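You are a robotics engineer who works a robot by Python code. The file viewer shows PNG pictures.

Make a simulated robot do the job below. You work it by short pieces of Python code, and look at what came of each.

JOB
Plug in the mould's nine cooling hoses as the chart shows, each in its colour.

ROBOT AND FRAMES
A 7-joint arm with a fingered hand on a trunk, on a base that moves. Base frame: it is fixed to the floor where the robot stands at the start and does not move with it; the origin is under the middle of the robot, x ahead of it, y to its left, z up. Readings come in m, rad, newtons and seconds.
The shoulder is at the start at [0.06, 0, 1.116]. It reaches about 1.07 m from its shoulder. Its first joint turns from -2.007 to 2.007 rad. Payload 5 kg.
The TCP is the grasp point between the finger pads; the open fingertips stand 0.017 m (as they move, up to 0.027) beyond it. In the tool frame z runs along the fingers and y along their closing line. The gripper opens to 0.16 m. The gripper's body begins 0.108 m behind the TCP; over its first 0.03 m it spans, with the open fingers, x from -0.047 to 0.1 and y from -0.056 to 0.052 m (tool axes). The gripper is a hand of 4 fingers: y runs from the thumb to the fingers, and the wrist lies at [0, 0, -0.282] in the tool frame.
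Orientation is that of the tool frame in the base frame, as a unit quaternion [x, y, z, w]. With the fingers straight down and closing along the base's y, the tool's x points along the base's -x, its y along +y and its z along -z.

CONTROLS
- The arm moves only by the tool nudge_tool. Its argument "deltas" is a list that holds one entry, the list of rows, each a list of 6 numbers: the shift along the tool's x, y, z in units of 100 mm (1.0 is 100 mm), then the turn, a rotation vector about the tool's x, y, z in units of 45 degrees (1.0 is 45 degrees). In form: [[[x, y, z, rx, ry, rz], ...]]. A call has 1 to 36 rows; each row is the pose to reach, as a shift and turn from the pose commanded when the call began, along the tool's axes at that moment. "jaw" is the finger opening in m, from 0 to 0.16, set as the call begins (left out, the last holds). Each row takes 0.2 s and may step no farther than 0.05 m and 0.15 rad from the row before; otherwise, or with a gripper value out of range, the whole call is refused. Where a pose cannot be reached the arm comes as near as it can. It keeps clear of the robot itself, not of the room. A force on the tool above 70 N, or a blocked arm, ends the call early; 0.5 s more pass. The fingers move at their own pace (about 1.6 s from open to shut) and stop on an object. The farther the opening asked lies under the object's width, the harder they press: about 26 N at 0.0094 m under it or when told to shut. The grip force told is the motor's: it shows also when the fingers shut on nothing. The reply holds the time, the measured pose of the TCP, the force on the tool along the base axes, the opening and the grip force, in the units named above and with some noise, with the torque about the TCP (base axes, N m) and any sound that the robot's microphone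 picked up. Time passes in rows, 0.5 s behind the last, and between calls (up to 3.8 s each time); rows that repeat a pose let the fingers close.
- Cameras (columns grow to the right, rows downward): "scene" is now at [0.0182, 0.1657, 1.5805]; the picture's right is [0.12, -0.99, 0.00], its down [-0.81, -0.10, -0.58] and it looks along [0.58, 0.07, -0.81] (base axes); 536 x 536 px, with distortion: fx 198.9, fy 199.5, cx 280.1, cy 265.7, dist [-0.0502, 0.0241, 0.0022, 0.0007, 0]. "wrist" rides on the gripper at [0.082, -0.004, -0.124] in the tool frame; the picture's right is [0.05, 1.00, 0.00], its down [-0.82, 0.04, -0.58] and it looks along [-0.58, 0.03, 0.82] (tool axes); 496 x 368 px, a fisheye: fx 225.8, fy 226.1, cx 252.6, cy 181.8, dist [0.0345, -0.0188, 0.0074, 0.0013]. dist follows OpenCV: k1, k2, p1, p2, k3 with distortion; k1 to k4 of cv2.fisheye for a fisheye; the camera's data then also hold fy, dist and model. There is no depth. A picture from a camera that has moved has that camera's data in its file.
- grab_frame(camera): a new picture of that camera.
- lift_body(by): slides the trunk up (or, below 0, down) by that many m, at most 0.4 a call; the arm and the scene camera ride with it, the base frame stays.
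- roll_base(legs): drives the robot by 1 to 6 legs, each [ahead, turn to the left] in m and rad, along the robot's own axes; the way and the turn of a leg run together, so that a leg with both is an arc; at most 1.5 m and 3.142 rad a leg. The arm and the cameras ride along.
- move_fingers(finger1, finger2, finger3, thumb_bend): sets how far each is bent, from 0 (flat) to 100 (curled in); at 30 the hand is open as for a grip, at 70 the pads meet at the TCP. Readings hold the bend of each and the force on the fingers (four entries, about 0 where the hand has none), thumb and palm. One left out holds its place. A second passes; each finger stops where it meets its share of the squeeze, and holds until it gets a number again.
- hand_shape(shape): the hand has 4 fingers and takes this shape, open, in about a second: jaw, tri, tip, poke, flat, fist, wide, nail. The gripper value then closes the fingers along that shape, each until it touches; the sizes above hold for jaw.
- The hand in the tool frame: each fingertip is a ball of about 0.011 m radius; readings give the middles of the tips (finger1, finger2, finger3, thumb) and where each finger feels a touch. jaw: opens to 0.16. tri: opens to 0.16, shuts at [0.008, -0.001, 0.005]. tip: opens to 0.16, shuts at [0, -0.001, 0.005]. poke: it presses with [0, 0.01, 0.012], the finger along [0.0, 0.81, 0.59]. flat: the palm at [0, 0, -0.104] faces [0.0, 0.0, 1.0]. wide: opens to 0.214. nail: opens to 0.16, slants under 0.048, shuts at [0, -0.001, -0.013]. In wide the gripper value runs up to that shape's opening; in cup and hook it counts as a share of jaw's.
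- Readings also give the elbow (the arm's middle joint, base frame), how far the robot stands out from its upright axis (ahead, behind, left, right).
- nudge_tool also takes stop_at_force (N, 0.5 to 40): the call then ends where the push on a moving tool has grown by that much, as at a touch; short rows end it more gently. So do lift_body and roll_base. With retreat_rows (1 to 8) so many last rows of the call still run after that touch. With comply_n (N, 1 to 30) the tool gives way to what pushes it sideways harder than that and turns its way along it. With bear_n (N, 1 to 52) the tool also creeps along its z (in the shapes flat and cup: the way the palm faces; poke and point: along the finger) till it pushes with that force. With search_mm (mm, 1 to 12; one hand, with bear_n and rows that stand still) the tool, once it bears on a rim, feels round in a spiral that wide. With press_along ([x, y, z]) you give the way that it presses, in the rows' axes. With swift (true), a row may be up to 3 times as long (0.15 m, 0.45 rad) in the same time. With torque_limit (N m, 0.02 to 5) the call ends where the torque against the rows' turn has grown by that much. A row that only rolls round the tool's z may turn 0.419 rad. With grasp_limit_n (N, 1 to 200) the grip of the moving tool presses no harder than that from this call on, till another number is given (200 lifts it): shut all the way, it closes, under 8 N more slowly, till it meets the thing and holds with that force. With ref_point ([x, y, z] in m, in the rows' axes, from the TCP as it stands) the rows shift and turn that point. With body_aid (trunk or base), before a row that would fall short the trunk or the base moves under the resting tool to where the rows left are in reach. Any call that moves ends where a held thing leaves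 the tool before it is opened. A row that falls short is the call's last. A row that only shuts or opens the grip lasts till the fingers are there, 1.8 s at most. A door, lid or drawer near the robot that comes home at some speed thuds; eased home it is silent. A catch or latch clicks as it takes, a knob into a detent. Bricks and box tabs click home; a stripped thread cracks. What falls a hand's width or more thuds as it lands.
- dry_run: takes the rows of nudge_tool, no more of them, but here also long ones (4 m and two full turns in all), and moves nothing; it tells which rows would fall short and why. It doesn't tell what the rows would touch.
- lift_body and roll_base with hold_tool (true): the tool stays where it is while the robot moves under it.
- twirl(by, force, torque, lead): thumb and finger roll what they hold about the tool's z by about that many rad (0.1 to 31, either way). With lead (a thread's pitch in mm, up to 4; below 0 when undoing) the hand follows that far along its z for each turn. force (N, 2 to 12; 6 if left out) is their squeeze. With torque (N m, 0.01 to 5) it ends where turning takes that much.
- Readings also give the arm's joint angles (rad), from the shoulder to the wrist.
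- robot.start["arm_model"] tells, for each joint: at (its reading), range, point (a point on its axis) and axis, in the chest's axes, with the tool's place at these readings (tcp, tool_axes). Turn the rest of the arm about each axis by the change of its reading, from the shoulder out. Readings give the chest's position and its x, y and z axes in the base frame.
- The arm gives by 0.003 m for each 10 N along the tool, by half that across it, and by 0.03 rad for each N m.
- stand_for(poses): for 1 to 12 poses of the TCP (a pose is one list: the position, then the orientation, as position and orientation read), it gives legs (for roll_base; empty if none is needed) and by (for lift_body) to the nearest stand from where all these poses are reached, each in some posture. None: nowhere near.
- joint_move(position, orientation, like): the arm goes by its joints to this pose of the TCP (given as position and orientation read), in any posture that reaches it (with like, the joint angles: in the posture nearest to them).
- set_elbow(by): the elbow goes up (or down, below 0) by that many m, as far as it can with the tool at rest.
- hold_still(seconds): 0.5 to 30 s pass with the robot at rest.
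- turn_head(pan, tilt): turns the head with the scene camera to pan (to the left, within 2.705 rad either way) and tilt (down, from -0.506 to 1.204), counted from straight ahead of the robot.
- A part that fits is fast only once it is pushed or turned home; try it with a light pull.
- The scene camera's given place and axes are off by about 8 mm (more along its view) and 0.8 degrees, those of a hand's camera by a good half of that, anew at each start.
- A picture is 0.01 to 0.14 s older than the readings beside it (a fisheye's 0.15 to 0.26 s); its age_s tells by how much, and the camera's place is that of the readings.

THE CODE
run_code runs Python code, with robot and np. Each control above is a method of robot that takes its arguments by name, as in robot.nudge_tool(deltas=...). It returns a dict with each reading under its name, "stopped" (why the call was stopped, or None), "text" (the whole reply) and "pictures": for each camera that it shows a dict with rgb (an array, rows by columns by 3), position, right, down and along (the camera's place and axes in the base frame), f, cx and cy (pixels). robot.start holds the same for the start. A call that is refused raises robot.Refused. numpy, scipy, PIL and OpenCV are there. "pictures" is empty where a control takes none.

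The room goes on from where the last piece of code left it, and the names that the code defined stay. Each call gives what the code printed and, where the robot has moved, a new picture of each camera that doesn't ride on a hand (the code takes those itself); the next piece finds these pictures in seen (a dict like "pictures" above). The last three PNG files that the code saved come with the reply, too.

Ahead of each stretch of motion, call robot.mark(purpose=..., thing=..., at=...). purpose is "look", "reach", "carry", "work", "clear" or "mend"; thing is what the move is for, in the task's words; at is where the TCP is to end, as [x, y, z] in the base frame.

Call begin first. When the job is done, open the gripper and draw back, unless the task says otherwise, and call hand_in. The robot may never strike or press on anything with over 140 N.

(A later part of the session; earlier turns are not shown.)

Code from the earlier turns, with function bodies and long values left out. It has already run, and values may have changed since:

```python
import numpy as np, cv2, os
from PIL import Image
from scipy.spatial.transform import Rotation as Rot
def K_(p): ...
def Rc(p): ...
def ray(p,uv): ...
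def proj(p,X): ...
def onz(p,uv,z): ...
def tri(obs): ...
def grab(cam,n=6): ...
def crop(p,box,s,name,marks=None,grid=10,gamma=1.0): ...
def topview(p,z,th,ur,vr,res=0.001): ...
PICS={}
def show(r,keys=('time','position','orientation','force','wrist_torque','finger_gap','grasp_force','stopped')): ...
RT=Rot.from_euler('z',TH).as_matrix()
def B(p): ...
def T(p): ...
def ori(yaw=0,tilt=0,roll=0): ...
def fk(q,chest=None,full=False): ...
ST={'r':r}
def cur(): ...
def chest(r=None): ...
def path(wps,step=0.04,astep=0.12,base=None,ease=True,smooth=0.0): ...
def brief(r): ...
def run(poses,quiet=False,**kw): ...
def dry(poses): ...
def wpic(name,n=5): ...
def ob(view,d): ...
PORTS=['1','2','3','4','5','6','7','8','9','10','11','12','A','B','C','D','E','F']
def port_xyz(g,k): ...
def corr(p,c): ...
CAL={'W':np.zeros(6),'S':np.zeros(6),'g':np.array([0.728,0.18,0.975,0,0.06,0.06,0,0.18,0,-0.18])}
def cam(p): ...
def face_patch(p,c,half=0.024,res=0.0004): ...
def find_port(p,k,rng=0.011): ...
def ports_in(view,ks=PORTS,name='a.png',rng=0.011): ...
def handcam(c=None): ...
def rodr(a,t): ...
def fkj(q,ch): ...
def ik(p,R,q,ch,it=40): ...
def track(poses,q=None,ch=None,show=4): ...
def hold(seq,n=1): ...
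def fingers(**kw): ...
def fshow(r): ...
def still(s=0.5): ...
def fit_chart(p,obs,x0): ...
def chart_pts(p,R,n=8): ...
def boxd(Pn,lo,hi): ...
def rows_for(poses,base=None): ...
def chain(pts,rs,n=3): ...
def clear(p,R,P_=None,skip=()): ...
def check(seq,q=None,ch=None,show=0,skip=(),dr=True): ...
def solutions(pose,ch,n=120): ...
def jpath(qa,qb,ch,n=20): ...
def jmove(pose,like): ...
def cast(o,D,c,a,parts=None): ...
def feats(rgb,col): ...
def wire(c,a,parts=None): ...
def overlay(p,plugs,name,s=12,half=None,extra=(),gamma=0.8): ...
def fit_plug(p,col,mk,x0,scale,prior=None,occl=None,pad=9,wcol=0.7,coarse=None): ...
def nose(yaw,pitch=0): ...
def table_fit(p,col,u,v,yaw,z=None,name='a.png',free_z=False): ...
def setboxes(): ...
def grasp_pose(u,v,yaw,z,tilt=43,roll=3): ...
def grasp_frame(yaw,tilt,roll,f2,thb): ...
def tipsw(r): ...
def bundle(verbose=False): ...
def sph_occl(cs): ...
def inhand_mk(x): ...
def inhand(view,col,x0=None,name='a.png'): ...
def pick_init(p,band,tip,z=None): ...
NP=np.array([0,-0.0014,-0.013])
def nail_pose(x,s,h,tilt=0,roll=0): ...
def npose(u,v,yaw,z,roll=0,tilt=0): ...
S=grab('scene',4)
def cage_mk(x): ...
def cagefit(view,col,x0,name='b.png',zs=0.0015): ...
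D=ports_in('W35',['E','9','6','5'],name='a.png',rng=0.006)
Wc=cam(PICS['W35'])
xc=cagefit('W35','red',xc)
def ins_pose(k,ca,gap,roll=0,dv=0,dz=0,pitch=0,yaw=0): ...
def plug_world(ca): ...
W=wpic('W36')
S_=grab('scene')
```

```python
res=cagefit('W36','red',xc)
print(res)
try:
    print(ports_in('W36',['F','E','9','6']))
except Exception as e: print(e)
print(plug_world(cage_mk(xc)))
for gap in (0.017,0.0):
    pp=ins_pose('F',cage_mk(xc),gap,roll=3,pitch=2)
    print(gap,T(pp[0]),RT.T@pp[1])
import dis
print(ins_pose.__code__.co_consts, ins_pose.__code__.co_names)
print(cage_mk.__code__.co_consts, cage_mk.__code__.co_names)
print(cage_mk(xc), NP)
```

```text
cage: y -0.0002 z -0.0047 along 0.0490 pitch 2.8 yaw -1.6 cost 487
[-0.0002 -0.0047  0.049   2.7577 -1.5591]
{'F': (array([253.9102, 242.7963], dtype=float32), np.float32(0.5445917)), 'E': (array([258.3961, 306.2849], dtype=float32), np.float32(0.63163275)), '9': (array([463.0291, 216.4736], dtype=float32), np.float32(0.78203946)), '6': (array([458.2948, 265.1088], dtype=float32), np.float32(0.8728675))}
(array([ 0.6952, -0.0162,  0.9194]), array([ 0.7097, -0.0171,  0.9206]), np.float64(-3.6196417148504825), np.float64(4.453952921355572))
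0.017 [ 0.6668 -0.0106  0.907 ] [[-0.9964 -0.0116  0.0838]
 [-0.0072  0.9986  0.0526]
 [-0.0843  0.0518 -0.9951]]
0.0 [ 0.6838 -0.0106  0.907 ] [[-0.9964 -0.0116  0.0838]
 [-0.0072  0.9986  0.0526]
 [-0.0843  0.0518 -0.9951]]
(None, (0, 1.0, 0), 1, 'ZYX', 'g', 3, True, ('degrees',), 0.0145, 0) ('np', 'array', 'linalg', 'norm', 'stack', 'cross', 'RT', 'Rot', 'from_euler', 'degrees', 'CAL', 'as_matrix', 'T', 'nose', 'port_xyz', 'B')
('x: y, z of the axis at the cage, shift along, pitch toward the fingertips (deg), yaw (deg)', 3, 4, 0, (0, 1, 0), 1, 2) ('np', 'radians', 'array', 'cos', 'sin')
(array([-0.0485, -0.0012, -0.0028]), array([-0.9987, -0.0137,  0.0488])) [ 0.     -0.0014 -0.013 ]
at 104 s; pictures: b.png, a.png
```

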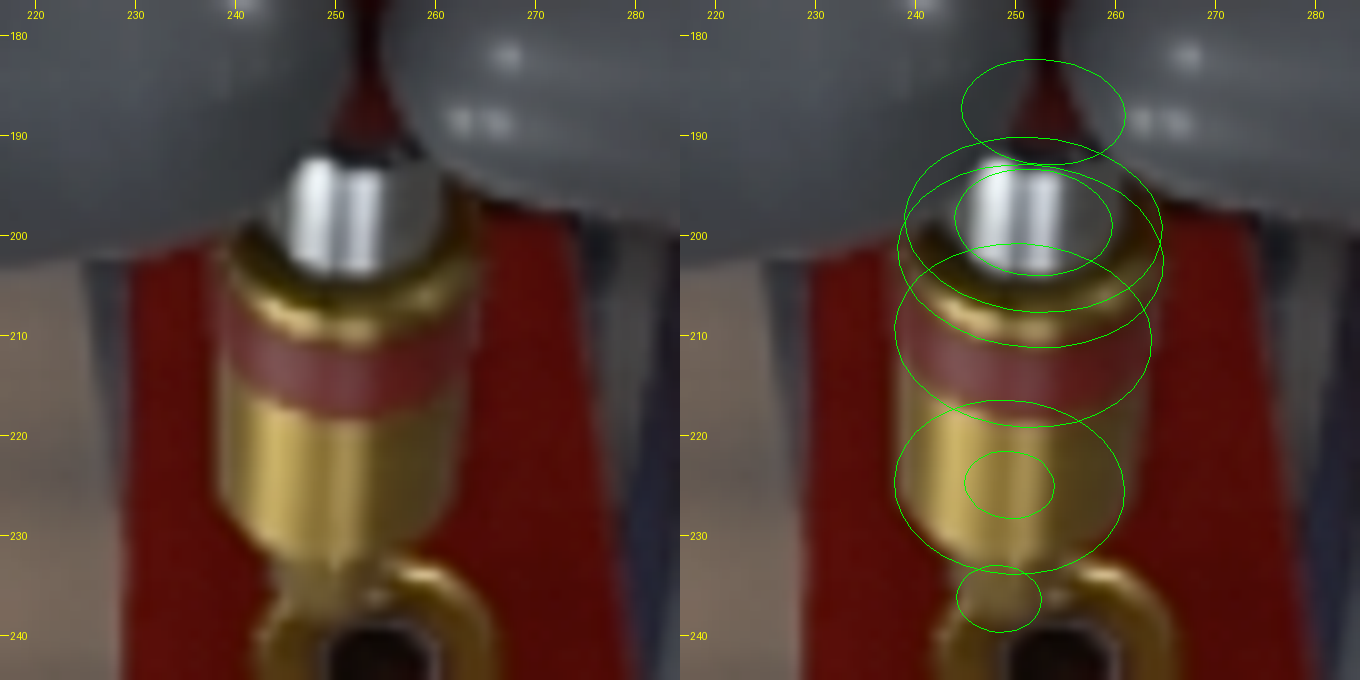

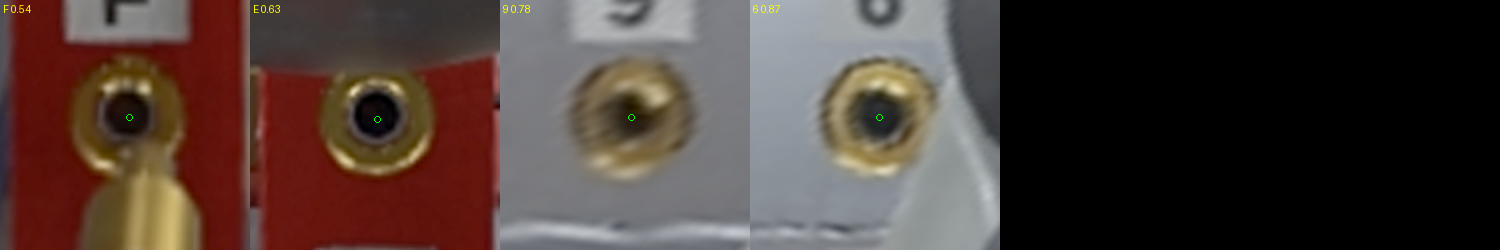

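```python
xc=np.array([-0.0004,-0.0049,0.0488,2.8,-1.2])
pp=ins_pose('F',cage_mk(xc),0.018,roll=3,pitch=2,dz=0.0007)
robot.mark(purpose='carry',thing='red hose plug to port F',at=[float(x) for x in pp[0]])
seq=hold(path([pp],step=0.008))
check(seq)
r=run(seq,stop_at_force=8)
W=wpic('W37')
res=cagefit('W37','red',xc); print(res)
print(plug_world(cage_mk(res)), port_xyz(CAL['g'],'F'))
Image.fromarray(W['rgb'].astype(np.uint8)).resize((1240,920),Image.LANCZOS).save('a.png')
```

```text
rows 5 ik err 0.000 limit margin 0.83 max dq 0.04 min clear (0.0262, 'red', 'body') row 3 end (0.0262, 'red', 'body') q [ 0.04  0.87  0.6   1.65 -0.83  0.84 -1.38] elbow [ 0.35 -0.14  1.43]
  dry: every row is in reach
t 105.3 uvz [ 0.665  -0.0101  0.9105] F(uvz) [ 0.6  0.5 -1.4] Tq [0.   0.01 0.  ] gap 0.0002 grip 10.4 stop None
   q [0.035, 0.853, 0.599, 1.676, -0.836, 0.81, -1.356] elbow [ 0.349 -0.136  1.438] chest z 1.2068
   >> joints allow a turn about the tool's z of: [5.934, -1.745]
cage: y 0.0004 z -0.0030 along 0.0490 pitch -3.9 yaw -2.4 cost 573
[ 0.0004 -0.003   0.049  -3.902  -2.4171]
(array([ 0.713 , -0.0112,  0.9219]), array([ 0.7273, -0.0117,  0.9244]), np.float64(-1.733736507524334), np.float64(9.87532593132199)) [0.6782 0.2752 0.9143]
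at 105 s; pictures: scene, b.png, a.png
```

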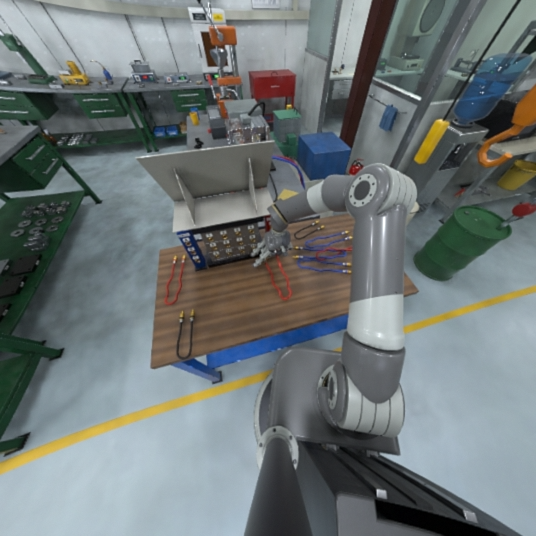

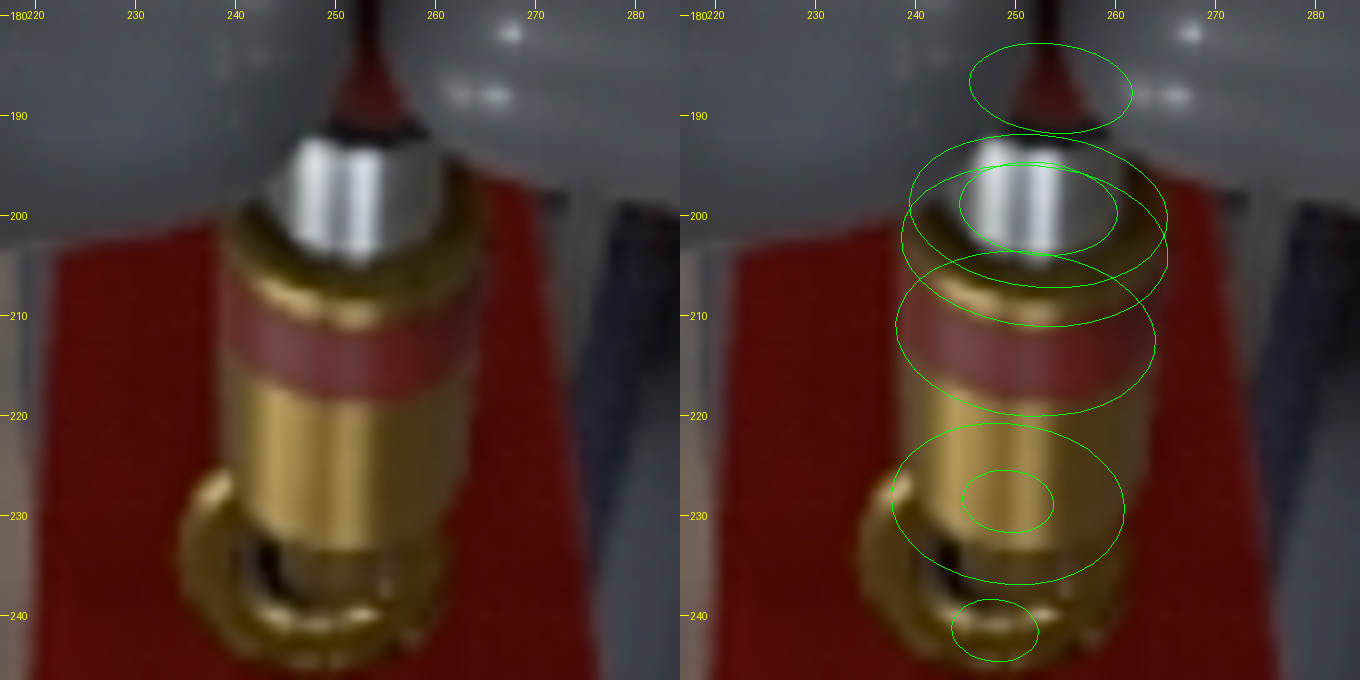

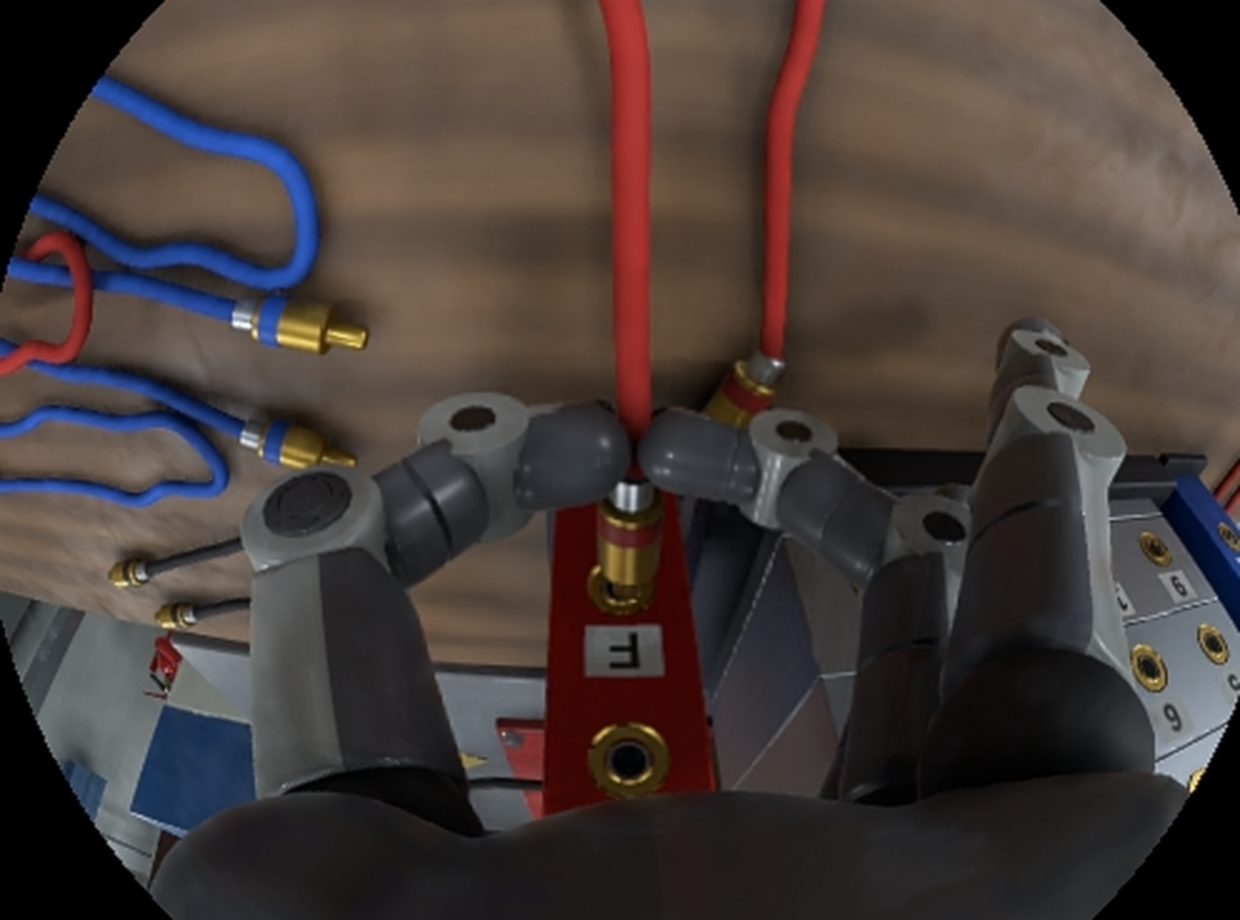

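```python
W=wpic('W38',10)
print(T(cur()[0]), T(ST['cmd'][0]), T(pp[0]))
print({k:(v if np.size(v)<6 else np.shape(v)) for k,v in W.items()})
c_=cam(W)
Fp=port_xyz(CAL['g'],'F')
print(proj(c_,Fp))
crop(W,(225,200,275,255),20,'a.png',gamma=0.7)
print(ports_in('W38',['E','9','6'],name='b.png'))
print([proj(c_,port_xyz(CAL['g'],k)) for k in ['E','9','6']])
```

```text
[ 0.665  -0.0101  0.9105] [ 0.6655 -0.0107  0.9079] [ 0.6655 -0.0107  0.9079]
Traceback (most recent call last):
  File "code67", line 3, in <module>
    print({k:(v if np.size(v)<6 else np.shape(v)) for k,v in W.items()})
                   ~~~~~~~^^^
ValueError: setting an array element with a sequence. The requested array has an inhomogeneous shape after 2 dimensions. The detected shape was (2, 3) + inhomogeneous part.
at 105 s; pictures: none, as the robot has not moved
```

```python
print(W.keys())
for k,v in W.items():
    if k not in('rgb',): print(k,str(v)[:200].replace('\n',' '))
c_=cam(W)
Fp=port_xyz(CAL['g'],'F')
print(proj(c_,Fp))
crop(W,(225,200,275,255),20,'a.png',gamma=0.7)
print(ports_in('W38',['E','9','6'],name='b.png'))
print([proj(c_,port_xyz(CAL['g'],k)) for k in ['E','9','6']])
```

```text
dict_keys(['position', 'right', 'down', 'along', 'f', 'cx', 'cy', 'fy', 'dist', 'model', 'age_s', 'rgb', 'tool', 'tips'])
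position [0.5338 0.2037 1.0235]
right [-0.4552  0.8893  0.043 ]
down [0.6803 0.3162 0.6613]
along [ 0.5745  0.3303 -0.7489]
f 225.8
cx 252.6
cy 181.8
fy 226.1
dist [ 0.0345 -0.0188  0.0074  0.0013]
model fisheye
age_s 0.226
tool (array([0.6161, 0.2506, 0.9105]), array([[-0.909 , -0.4096,  0.0772],        [-0.403 ,  0.911 ,  0.0879],        [-0.1064,  0.0488, -0.9931]]))
tips [[0.0309, 0.1077, -0.0011], [-0.0001, 0.0084, -0.0112], [-0.0299, 0.1049, 0.0], [-0.0006, -0.0154, -0.0144]]
[246.8945 235.883 ]
{'E': (array([250.862 , 302.7966], dtype=float32), np.float32(0.67347497)), '9': (array([461.6026, 219.4333], dtype=float32), np.float32(0.755468)), '6': (array([459.0507, 266.5043], dtype=float32), np.float32(0.8255682))}
[array([249.8182, 304.9338]), array([460.6764, 221.0841]), array([457.8892, 268.3854])]
at 105 s; pictures: a.png, b.png
```

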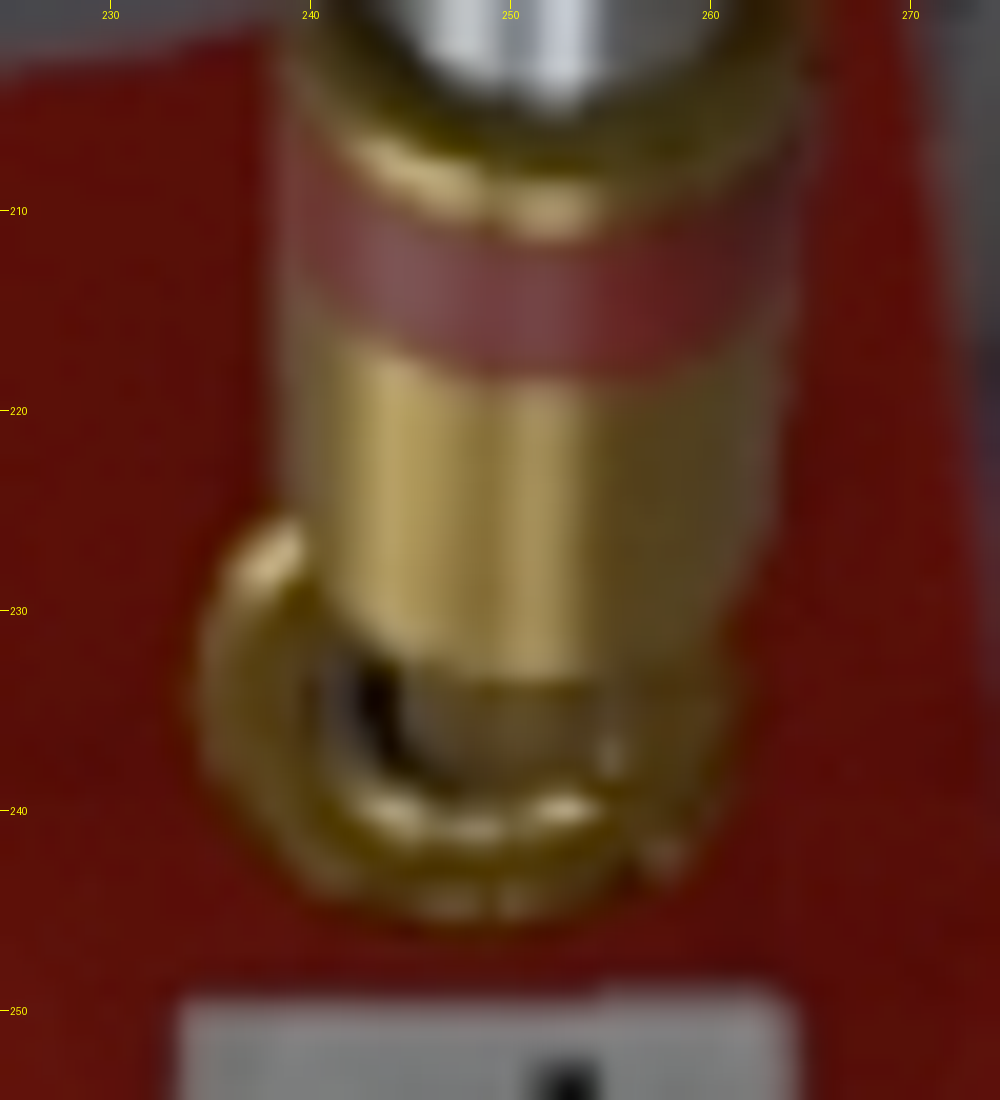

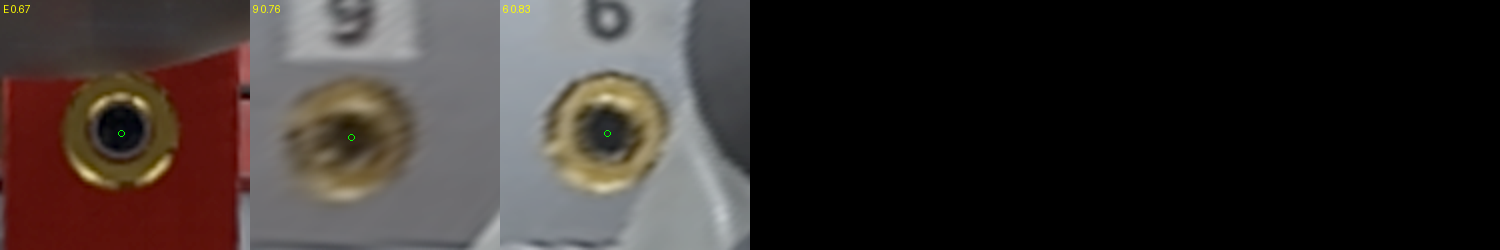

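```python
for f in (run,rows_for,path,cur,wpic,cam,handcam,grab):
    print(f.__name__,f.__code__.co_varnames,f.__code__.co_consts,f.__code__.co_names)
dis.dis(run)
print(ST.keys())
print(CAL.keys())
for i in range(4):
    g=robot.grab_frame(camera='wrist'); print(g['text'][:300].replace('\n',' | '), g['pictures']['wrist']['position'])
```

```text
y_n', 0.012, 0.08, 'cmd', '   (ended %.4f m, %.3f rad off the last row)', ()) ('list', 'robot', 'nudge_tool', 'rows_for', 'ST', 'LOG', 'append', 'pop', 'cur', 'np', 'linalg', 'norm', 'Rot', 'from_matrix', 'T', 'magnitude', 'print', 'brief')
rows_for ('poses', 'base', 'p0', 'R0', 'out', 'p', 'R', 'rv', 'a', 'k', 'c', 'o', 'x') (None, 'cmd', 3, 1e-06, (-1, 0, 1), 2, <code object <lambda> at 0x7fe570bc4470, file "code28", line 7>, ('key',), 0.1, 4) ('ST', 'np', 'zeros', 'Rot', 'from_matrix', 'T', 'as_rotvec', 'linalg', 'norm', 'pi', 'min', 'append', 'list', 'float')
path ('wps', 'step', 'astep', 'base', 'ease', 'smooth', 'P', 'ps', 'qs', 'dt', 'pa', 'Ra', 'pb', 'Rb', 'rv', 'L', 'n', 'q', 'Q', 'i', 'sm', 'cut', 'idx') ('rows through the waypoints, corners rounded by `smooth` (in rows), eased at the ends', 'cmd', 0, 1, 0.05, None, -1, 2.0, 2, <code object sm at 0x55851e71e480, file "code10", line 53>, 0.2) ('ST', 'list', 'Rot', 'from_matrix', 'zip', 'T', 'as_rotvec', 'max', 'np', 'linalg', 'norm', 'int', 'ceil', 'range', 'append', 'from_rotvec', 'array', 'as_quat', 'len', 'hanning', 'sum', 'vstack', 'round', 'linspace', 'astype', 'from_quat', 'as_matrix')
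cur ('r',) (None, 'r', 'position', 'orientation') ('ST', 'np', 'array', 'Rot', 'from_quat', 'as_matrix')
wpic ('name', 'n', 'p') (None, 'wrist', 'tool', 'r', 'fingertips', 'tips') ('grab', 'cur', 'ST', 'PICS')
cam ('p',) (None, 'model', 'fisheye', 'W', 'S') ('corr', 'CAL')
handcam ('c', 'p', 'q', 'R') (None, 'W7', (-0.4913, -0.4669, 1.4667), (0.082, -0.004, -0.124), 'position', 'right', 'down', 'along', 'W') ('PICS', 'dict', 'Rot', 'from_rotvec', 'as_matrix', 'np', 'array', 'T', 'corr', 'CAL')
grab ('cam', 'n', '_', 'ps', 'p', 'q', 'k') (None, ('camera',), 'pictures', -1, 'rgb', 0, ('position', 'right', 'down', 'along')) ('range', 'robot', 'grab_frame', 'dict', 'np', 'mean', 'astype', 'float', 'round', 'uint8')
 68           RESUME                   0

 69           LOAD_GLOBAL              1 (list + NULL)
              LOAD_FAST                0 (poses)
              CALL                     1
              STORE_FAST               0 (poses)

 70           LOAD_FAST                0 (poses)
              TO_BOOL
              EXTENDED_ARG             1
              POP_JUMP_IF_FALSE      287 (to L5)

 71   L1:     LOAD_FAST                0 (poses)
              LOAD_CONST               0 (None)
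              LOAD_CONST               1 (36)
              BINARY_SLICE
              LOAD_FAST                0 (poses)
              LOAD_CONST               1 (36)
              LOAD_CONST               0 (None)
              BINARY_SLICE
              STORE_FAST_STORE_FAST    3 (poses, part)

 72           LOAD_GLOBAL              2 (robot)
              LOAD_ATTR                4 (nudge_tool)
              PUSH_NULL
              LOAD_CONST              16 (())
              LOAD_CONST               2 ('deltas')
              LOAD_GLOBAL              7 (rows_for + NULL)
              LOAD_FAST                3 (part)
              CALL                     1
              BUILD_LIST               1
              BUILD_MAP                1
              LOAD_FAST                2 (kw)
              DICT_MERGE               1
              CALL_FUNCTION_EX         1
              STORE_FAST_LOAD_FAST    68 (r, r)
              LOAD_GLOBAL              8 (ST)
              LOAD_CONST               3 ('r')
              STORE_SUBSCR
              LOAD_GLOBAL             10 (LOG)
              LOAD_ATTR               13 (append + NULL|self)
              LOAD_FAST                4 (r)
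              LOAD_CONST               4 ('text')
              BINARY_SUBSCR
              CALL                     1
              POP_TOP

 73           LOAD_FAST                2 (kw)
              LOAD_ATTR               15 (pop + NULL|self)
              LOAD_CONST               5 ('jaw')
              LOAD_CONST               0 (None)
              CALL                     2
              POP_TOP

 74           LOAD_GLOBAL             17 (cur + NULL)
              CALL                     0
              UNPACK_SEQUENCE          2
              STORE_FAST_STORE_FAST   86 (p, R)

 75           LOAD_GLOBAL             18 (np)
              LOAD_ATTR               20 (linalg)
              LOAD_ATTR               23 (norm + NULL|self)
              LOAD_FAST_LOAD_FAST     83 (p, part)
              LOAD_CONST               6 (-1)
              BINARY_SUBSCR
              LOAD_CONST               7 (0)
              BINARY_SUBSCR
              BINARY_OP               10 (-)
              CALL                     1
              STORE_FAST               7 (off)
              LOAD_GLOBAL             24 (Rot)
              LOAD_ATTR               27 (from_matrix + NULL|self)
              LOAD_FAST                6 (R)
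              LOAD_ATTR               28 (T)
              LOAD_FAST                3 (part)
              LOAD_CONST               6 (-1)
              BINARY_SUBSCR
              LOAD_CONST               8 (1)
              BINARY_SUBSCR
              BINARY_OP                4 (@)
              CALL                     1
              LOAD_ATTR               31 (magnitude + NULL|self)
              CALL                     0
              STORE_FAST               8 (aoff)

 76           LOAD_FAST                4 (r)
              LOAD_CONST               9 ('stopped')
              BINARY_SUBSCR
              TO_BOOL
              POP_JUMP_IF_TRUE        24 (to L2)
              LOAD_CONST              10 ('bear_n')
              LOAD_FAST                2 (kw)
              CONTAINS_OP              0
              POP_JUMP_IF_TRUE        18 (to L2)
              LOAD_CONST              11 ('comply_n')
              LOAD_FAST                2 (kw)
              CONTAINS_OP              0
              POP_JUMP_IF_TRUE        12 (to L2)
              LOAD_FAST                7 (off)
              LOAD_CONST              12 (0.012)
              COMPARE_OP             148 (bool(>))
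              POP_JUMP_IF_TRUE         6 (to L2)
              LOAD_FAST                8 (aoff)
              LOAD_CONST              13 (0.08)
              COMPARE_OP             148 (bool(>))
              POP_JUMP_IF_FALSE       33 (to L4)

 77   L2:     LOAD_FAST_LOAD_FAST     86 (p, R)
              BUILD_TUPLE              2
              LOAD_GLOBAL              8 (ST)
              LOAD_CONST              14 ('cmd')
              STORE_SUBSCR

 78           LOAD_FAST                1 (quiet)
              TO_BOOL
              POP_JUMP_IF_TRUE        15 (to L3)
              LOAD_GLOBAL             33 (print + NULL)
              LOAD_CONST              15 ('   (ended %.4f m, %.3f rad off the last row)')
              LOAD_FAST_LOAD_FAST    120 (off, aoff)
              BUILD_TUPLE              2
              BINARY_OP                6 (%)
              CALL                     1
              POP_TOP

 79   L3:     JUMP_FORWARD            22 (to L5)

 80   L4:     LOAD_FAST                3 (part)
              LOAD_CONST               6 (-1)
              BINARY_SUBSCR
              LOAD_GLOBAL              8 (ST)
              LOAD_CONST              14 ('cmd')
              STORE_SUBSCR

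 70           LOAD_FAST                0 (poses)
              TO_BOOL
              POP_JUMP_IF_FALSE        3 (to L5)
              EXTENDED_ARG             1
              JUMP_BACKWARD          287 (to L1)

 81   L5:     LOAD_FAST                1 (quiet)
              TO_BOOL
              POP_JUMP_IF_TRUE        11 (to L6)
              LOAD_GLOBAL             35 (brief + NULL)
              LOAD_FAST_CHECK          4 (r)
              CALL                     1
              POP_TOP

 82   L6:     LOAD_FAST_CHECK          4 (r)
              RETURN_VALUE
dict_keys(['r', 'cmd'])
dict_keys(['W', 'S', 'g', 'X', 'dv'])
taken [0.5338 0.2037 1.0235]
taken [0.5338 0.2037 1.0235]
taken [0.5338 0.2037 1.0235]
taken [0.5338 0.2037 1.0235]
at 105 s; pictures: none, as the robot has not moved
```

```python
def shift(du=0,dv=0,dz=0,base=None):
    p,R=base if base is not None else ST['cmd']
    return (p+RT@np.array([du,dv,dz]),R)
print(RT)
r=run(hold([shift(0,-0.0018,-0.0042)],2))
W=wpic('W39')
c_=cam(W); print(proj(c_,Fp))
crop(W,(225,200,275,255),20,'a.png',gamma=0.7)
```

```text
[[ 0.9205 -0.3907  0.    ]
 [ 0.3907  0.9205  0.    ]
 [ 0.      0.      1.    ]]
t 106.0 uvz [ 0.6659 -0.0119  0.906 ] F(uvz) [ 0.3 -0.2 -0.4] Tq [ 0.01 -0.04  0.  ] gap 0.0002 grip 9.6 stop None
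   q [0.037, 0.86, 0.595, 1.672, -0.838, 0.803, -1.354] elbow [ 0.351 -0.138  1.437] chest z 1.2068
   >> joints allow a turn about the tool's z of: [5.934, -1.745]
[249.8645 237.8583]
at 106 s; pictures: scene, a.png
```

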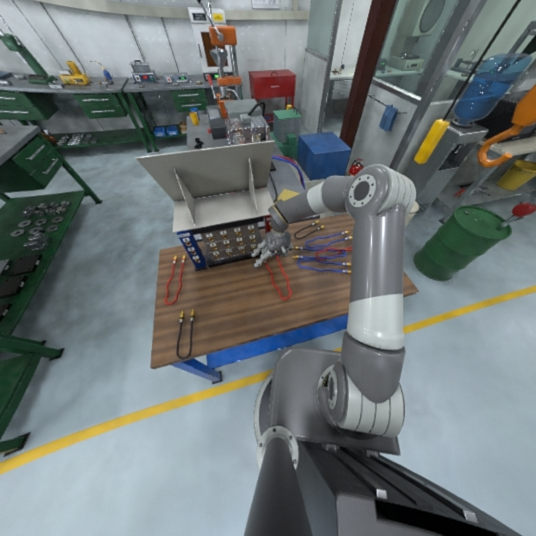

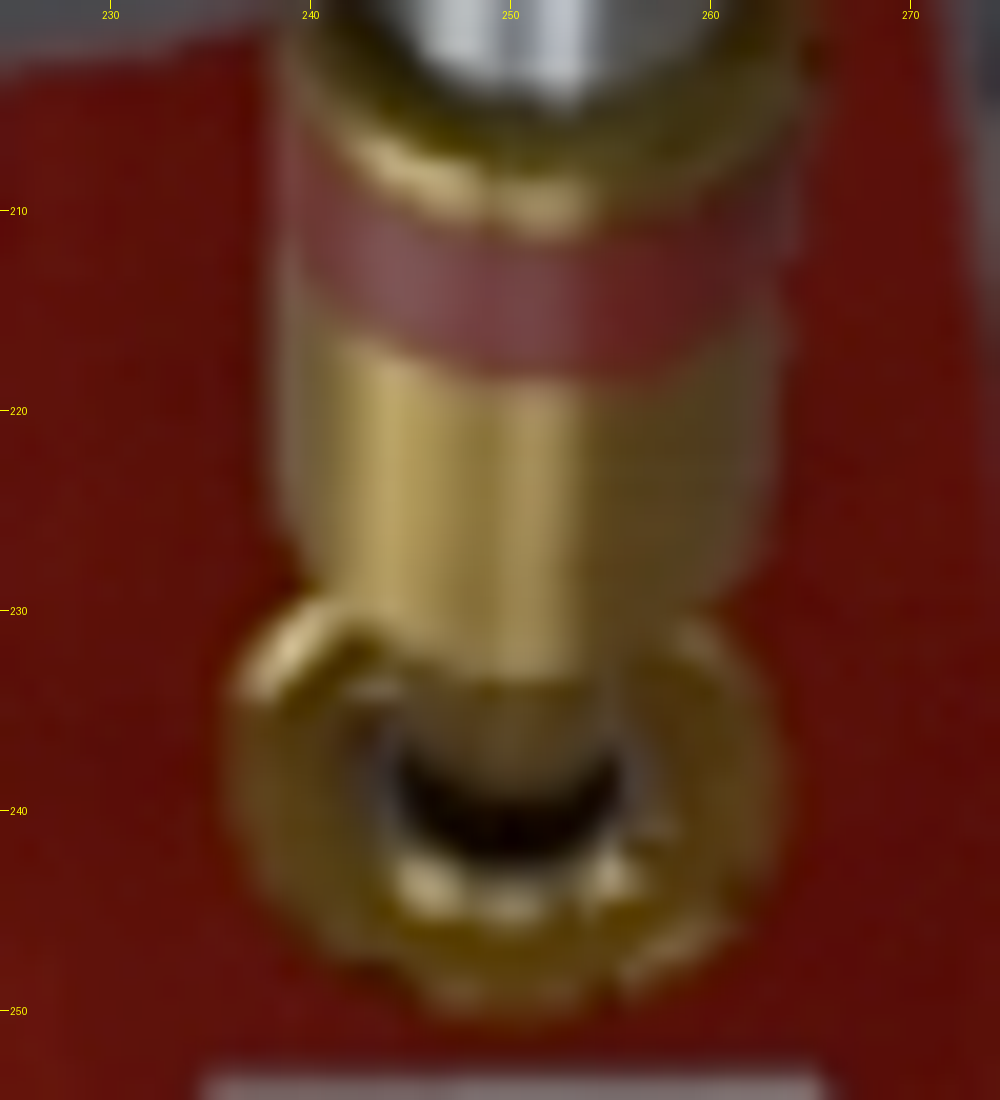

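```python
pe=shift(0.020,0,0.0003)
robot.mark(purpose='work',thing='red hose plug into port F',at=[float(x) for x in pe[0]])
seq=path([pe],step=0.003,ease=False)
r=run(hold(seq,1),stop_at_force=12)
print(r['text'])
W=wpic('W40')
crop(W,(200,160,300,270),9,'a.png',gamma=0.7)
```

```text
(ended 0.0119 m, 0.016 rad off the last row)
t 107.9 uvz [ 0.6736 -0.0124  0.9049] F(uvz) [-4.6 -0.6 -2. ] Tq [ 0.05 -0.09  0.01] gap 0.0002 grip 10.1 stop stopped in row 7: the force on the tool changed by as much as was asked; the commanded pose now lies on the row's line, as far along as the tool got
   q [0.024, 0.881, 0.592, 1.634, -0.836, 0.829, -1.372] elbow [ 0.358 -0.134  1.428] chest z 1.2068
   >> touch: [-, [-0.0084, 0.0031, -0.0092], -, [-0.0071, -0.0071, -0.011]]
   >> joints allow a turn about the tool's z of: [5.934, -1.745]
   >> stopped in row 7: the force on the tool changed by as much as was asked; the commanded pose now lies on the row's line, as far along as the tool got
time: 107.9
position: [0.6249, 0.2518, 0.9049]
orientation: [-0.206, 0.977, 0.034, 0.044]
force: [-4.0, -2.3, -2.0]
wrist_torque: [0.08, -0.06, 0.01]
finger_gap: 0.0002
grasp_force: 10.1
shape: nail
bend: [15.0, 75.0, 17.0, 60.0]
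finger forces: [0.0, 0.4, 0.1, 0.0, 0.5, 0.0]
fingertips: [[0.0309, 0.1077, -0.0011], [-0.0001, 0.0084, -0.0112], [-0.0299, 0.1049, 0.0], [0.0006, -0.0166, -0.0136]]
touch: [-, [-0.0084, 0.0031, -0.0092], -, [-0.0071, -0.0071, -0.011]]
joint angles: [0.024, 0.881, 0.592, 1.634, -0.836, 0.829, -1.372]
elbow: [0.3821, 0.0167, 1.4282]
joints allow a turn about the tool's z of: [5.934, -1.745]
trunk travel left (down, up): [-0.816, 0.174]
robot x, y, heading: [0.0015, 0.0005, -0.001]
stands out: [0.672, 0.302, 0.379, 0.345]
chest position: [-0.0004, 0.0011, 1.2068]
chest axes: [[1.0, 0.0, 0.0001], [0.0, 1.0, 0.0], [-0.0001, 0.0, 1.0]]
head pan, tilt: [0.117, 0.953]
stopped in row 7: the force on the tool changed by as much as was asked; the commanded pose now lies on the row's line, as far along as the tool got
at 108 s; pictures: scene, a.png
```

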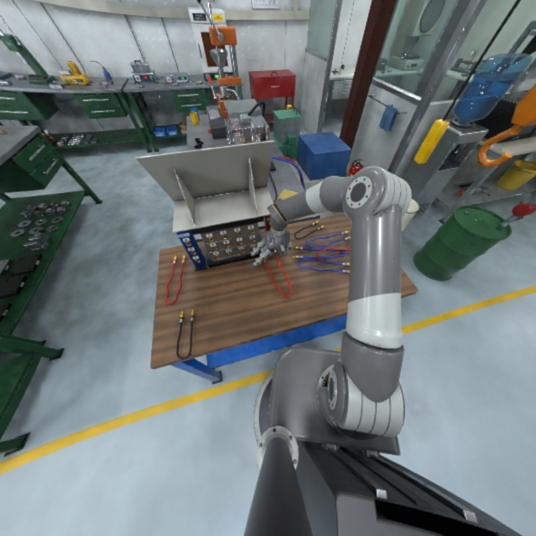

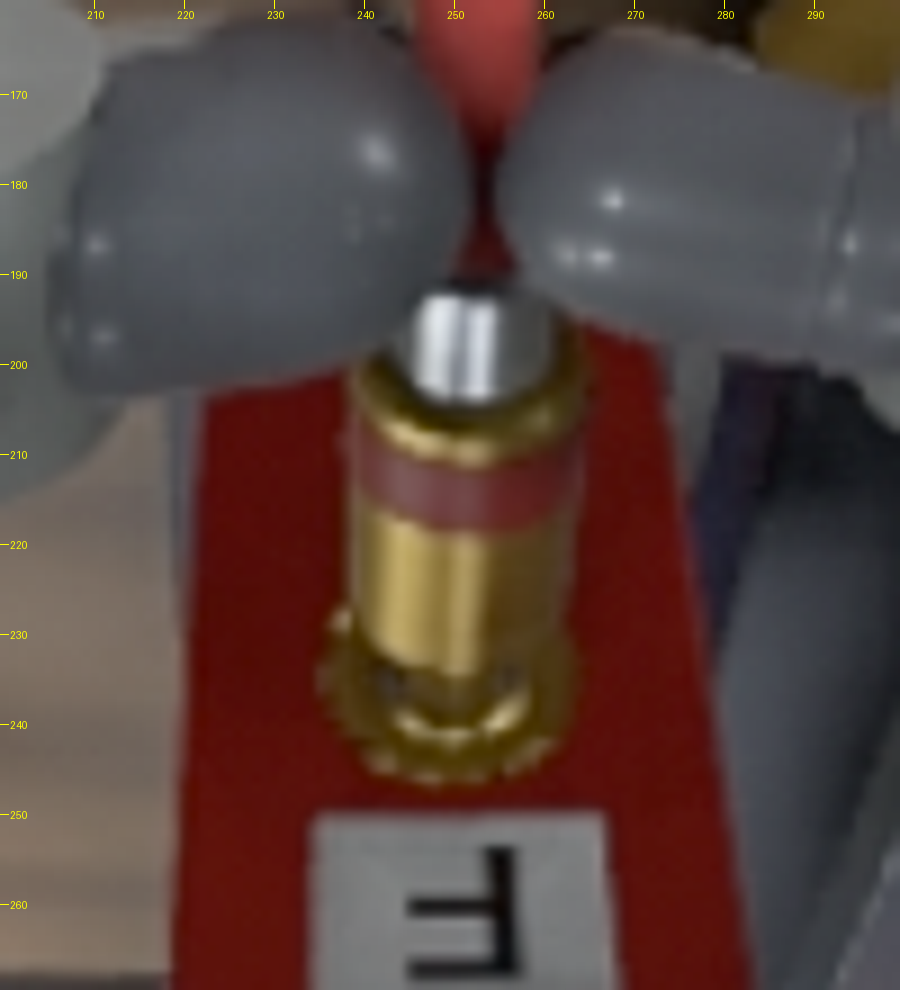

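```python
pe=shift(0.016,0,0.0005)
seq=path([pe],step=0.003,ease=False)
r=run(hold(seq,2),stop_at_force=28,grasp_limit_n=25)
print(r['text'])
W=wpic('W41')
crop(W,(200,160,300,270),9,'a.png',gamma=0.7)
```

```text
(ended 0.0126 m, 0.004 rad off the last row)
t 109.8 uvz [ 0.6781 -0.0103  0.9007] F(uvz) [-2.3 -0.5  0.1] Tq [-0.   -0.01 -0.03] gap 0.0002 grip 24.6 stop stopped in row 7: the force on the tool changed by as much as was asked; the commanded pose now lies on the row's line, as far along as the tool got
   q [0.016, 0.894, 0.585, 1.618, -0.836, 0.834, -1.374] elbow [ 0.361 -0.133  1.427] chest z 1.2069
   >> touch: [-, [-0.0082, 0.0033, -0.0095], -, [-0.0079, -0.0068, -0.012]]
   >> joints allow a turn about the tool's z of: [5.934, -1.745]
   >> stopped in row 7: the force on the tool changed by as much as was asked; the commanded pose now lies on the row's line, as far along as the tool got
time: 109.8
position: [0.6282, 0.2555, 0.9007]
orientation: [-0.205, 0.977, 0.034, 0.042]
force: [-1.9, -1.3, 0.1]
wrist_torque: [0.0, -0.01, -0.03]
finger_gap: 0.0002
grasp_force: 24.6
shape: nail
bend: [15.0, 75.0, 25.0, 86.0]
finger forces: [0.1, 1.1, 0.0, 0.1, 3.0, 0.1]
fingertips: [[0.0309, 0.1077, -0.0011], [0.0002, 0.0077, -0.0114], [-0.03, 0.0971, 0.0045], [-0.0003, -0.0132, -0.0143]]
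touch: [-, [-0.0082, 0.0033, -0.0095], -, [-0.0079, -0.0068, -0.012]]
joint angles: [0.016, 0.894, 0.585, 1.618, -0.836, 0.834, -1.374]
elbow: [0.3841, 0.019, 1.4266]
joints allow a turn about the tool's z of: [5.934, -1.745]
trunk travel left (down, up): [-0.816, 0.174]
robot x, y, heading: [0.0018, 0.0005, -0.001]
stands out: [0.674, 0.302, 0.372, 0.345]
chest position: [-0.0003, 0.0011, 1.2069]
chest axes: [[1.0, 0.0001, 0.0003], [-0.0001, 1.0, 0.0], [-0.0003, 0.0, 1.0]]
head pan, tilt: [0.117, 0.953]
stopped in row 7: the force on the tool changed by as much as was asked; the commanded pose now lies on the row's line, as far along as the tool got
at 110 s; pictures: scene, a.png
```

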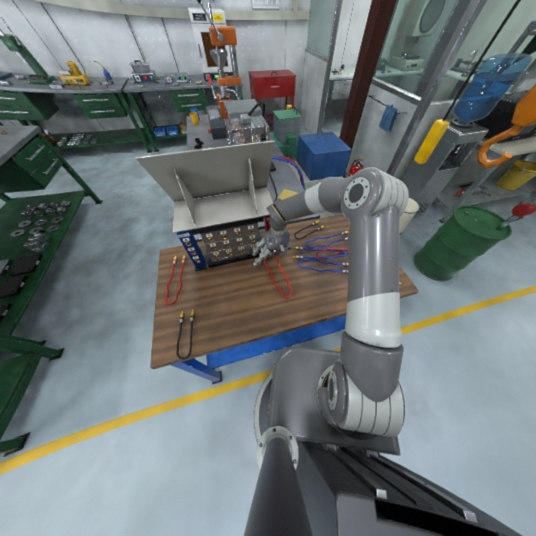

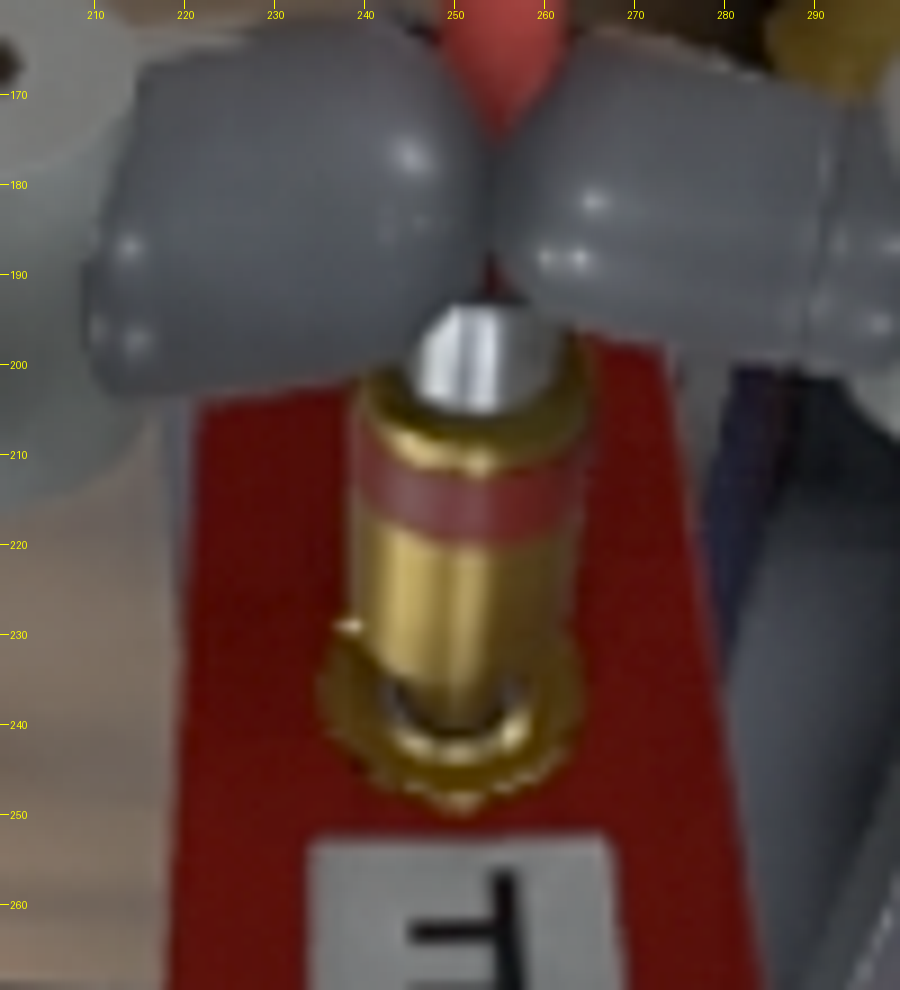

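```python
def press(n,rows=8,d=(1,0,0),**kw):
    R=ST['cmd'][1]
    dd=R.T@(RT@np.array(d,float)); dd/=np.linalg.norm(dd)
    return run(hold([ST['cmd']],rows-1),bear_n=n,press_along=[float(x) for x in dd],**kw)
r=press(20,8)
print(r['text'])
W=wpic('W42')
crop(W,(200,160,300,270),9,'a.png',gamma=0.7)
```

```text
(ended 0.0051 m, 0.003 rad off the last row)
t 111.5 uvz [ 0.6831 -0.0102  0.9   ] F(uvz) [-13.5  -0.5   0.3] Tq [-0.02 -0.26 -0.07] gap 0.0002 grip 24.9 stop None
   q [0.009, 0.911, 0.583, 1.587, -0.836, 0.855, -1.388] elbow [ 0.364 -0.135  1.417] chest z 1.2067
   >> touch: [-, [-0.0066, 0.0027, -0.0102], -, [-0.0074, -0.0069, -0.0118]]
   >> joints allow a turn about the tool's z of: [5.934, -1.745]
time: 111.5
position: [0.6328, 0.2575, 0.9]
orientation: [-0.204, 0.978, 0.034, 0.041]
force: [-18.1, -8.5, 1.0]
mean force: [-12.24, -5.78, 0.31]
wrist_torque: [0.08, -0.25, -0.07]
finger_gap: 0.0002
grasp_force: 24.9
shape: nail
bend: [15.0, 75.0, 27.0, 86.0]
finger forces: [0.0, 4.4, 0.0, 0.0, 7.6, 0.0]
fingertips: [[0.0309, 0.1077, -0.0011], [0.0002, 0.0077, -0.0114], [-0.0301, 0.095, 0.004], [-0.0003, -0.0132, -0.0143]]
touch: [-, [-0.0066, 0.0027, -0.0102], -, [-0.0074, -0.0069, -0.0118]]
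joint angles: [0.009, 0.911, 0.583, 1.587, -0.836, 0.855, -1.388]
elbow: [0.3876, 0.0179, 1.4167]
joints allow a turn about the tool's z of: [5.934, -1.745]
trunk travel left (down, up): [-0.816, 0.174]
robot x, y, heading: [0.0013, 0.0005, -0.001]
stands out: [0.68, 0.302, 0.372, 0.345]
chest position: [-0.0022, 0.0006, 1.2067]
chest axes: [[1.0, 0.0, 0.0014], [0.0, 1.0, 0.0006], [-0.0014, -0.0006, 1.0]]
head pan, tilt: [0.117, 0.953]
at 112 s; pictures: scene, a.png
```

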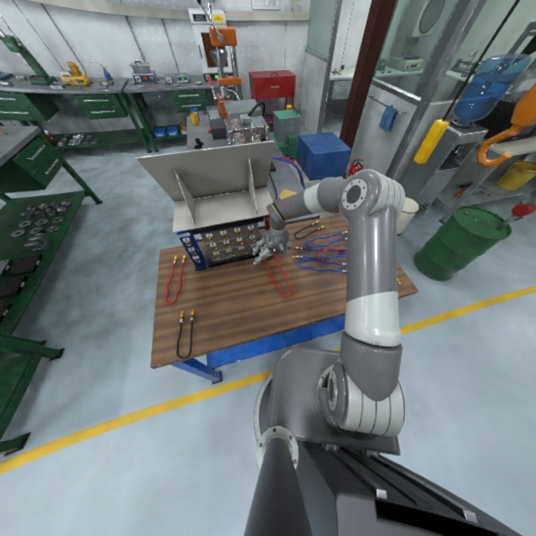

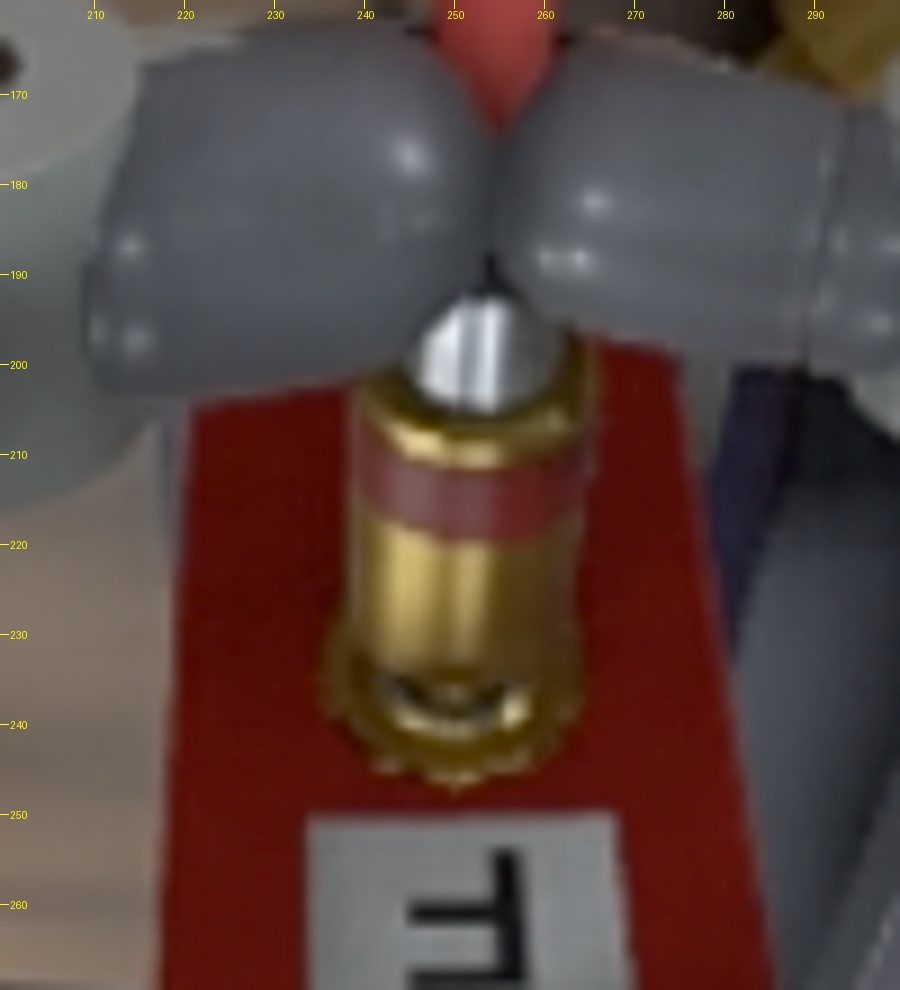

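```python
r=press(32,8)
print(r['text'])
W=wpic('W43')
crop(W,(200,160,300,270),9,'a.png',gamma=0.7)
```

```text
(ended 0.0019 m, 0.006 rad off the last row)
t 113.3 uvz [ 0.6848 -0.0098  0.9007] F(uvz) [-28.7  -0.5   1.4] Tq [ 0.02 -0.41 -0.09] gap 0.0002 grip 24.8 stop None
   q [0.003, 0.92, 0.581, 1.571, -0.836, 0.864, -1.395] elbow [ 0.368 -0.137  1.417] chest z 1.2076
   >> touch: [-, [-0.006, 0.0032, -0.011], -, [-0.0074, -0.0059, -0.0126]]
   >> joints allow a turn about the tool's z of: [5.934, -1.745]
time: 113.3
position: [0.6342, 0.2586, 0.9007]
orientation: [-0.202, 0.978, 0.034, 0.039]
force: [-30.5, -12.9, 2.6]
mean force: [-26.18, -11.67, 1.44]
wrist_torque: [0.18, -0.37, -0.09]
finger_gap: 0.0002
grasp_force: 24.8
shape: nail
bend: [15.0, 75.0, 27.0, 86.0]
finger forces: [0.0, 8.8, 0.0, 0.0, 11.7, 0.1]
fingertips: [[0.0309, 0.1077, -0.0011], [0.0002, 0.0077, -0.0114], [-0.0301, 0.095, 0.004], [-0.0003, -0.0132, -0.0143]]
touch: [-, [-0.006, 0.0032, -0.011], -, [-0.0074, -0.0059, -0.0126]]
joint angles: [0.003, 0.92, 0.581, 1.571, -0.836, 0.864, -1.395]
elbow: [0.3919, 0.0179, 1.4169]
joints allow a turn about the tool's z of: [5.934, -1.745]
trunk travel left (down, up): [-0.816, 0.174]
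robot x, y, heading: [0.0013, 0.0005, -0.001]
stands out: [0.683, 0.302, 0.373, 0.345]
chest position: [-0.0034, -0.0002, 1.2076]
chest axes: [[1.0, 0.0, 0.0024], [0.0, 1.0, 0.001], [-0.0024, -0.001, 1.0]]
head pan, tilt: [0.117, 0.953]
at 113 s; pictures: scene, a.png
```

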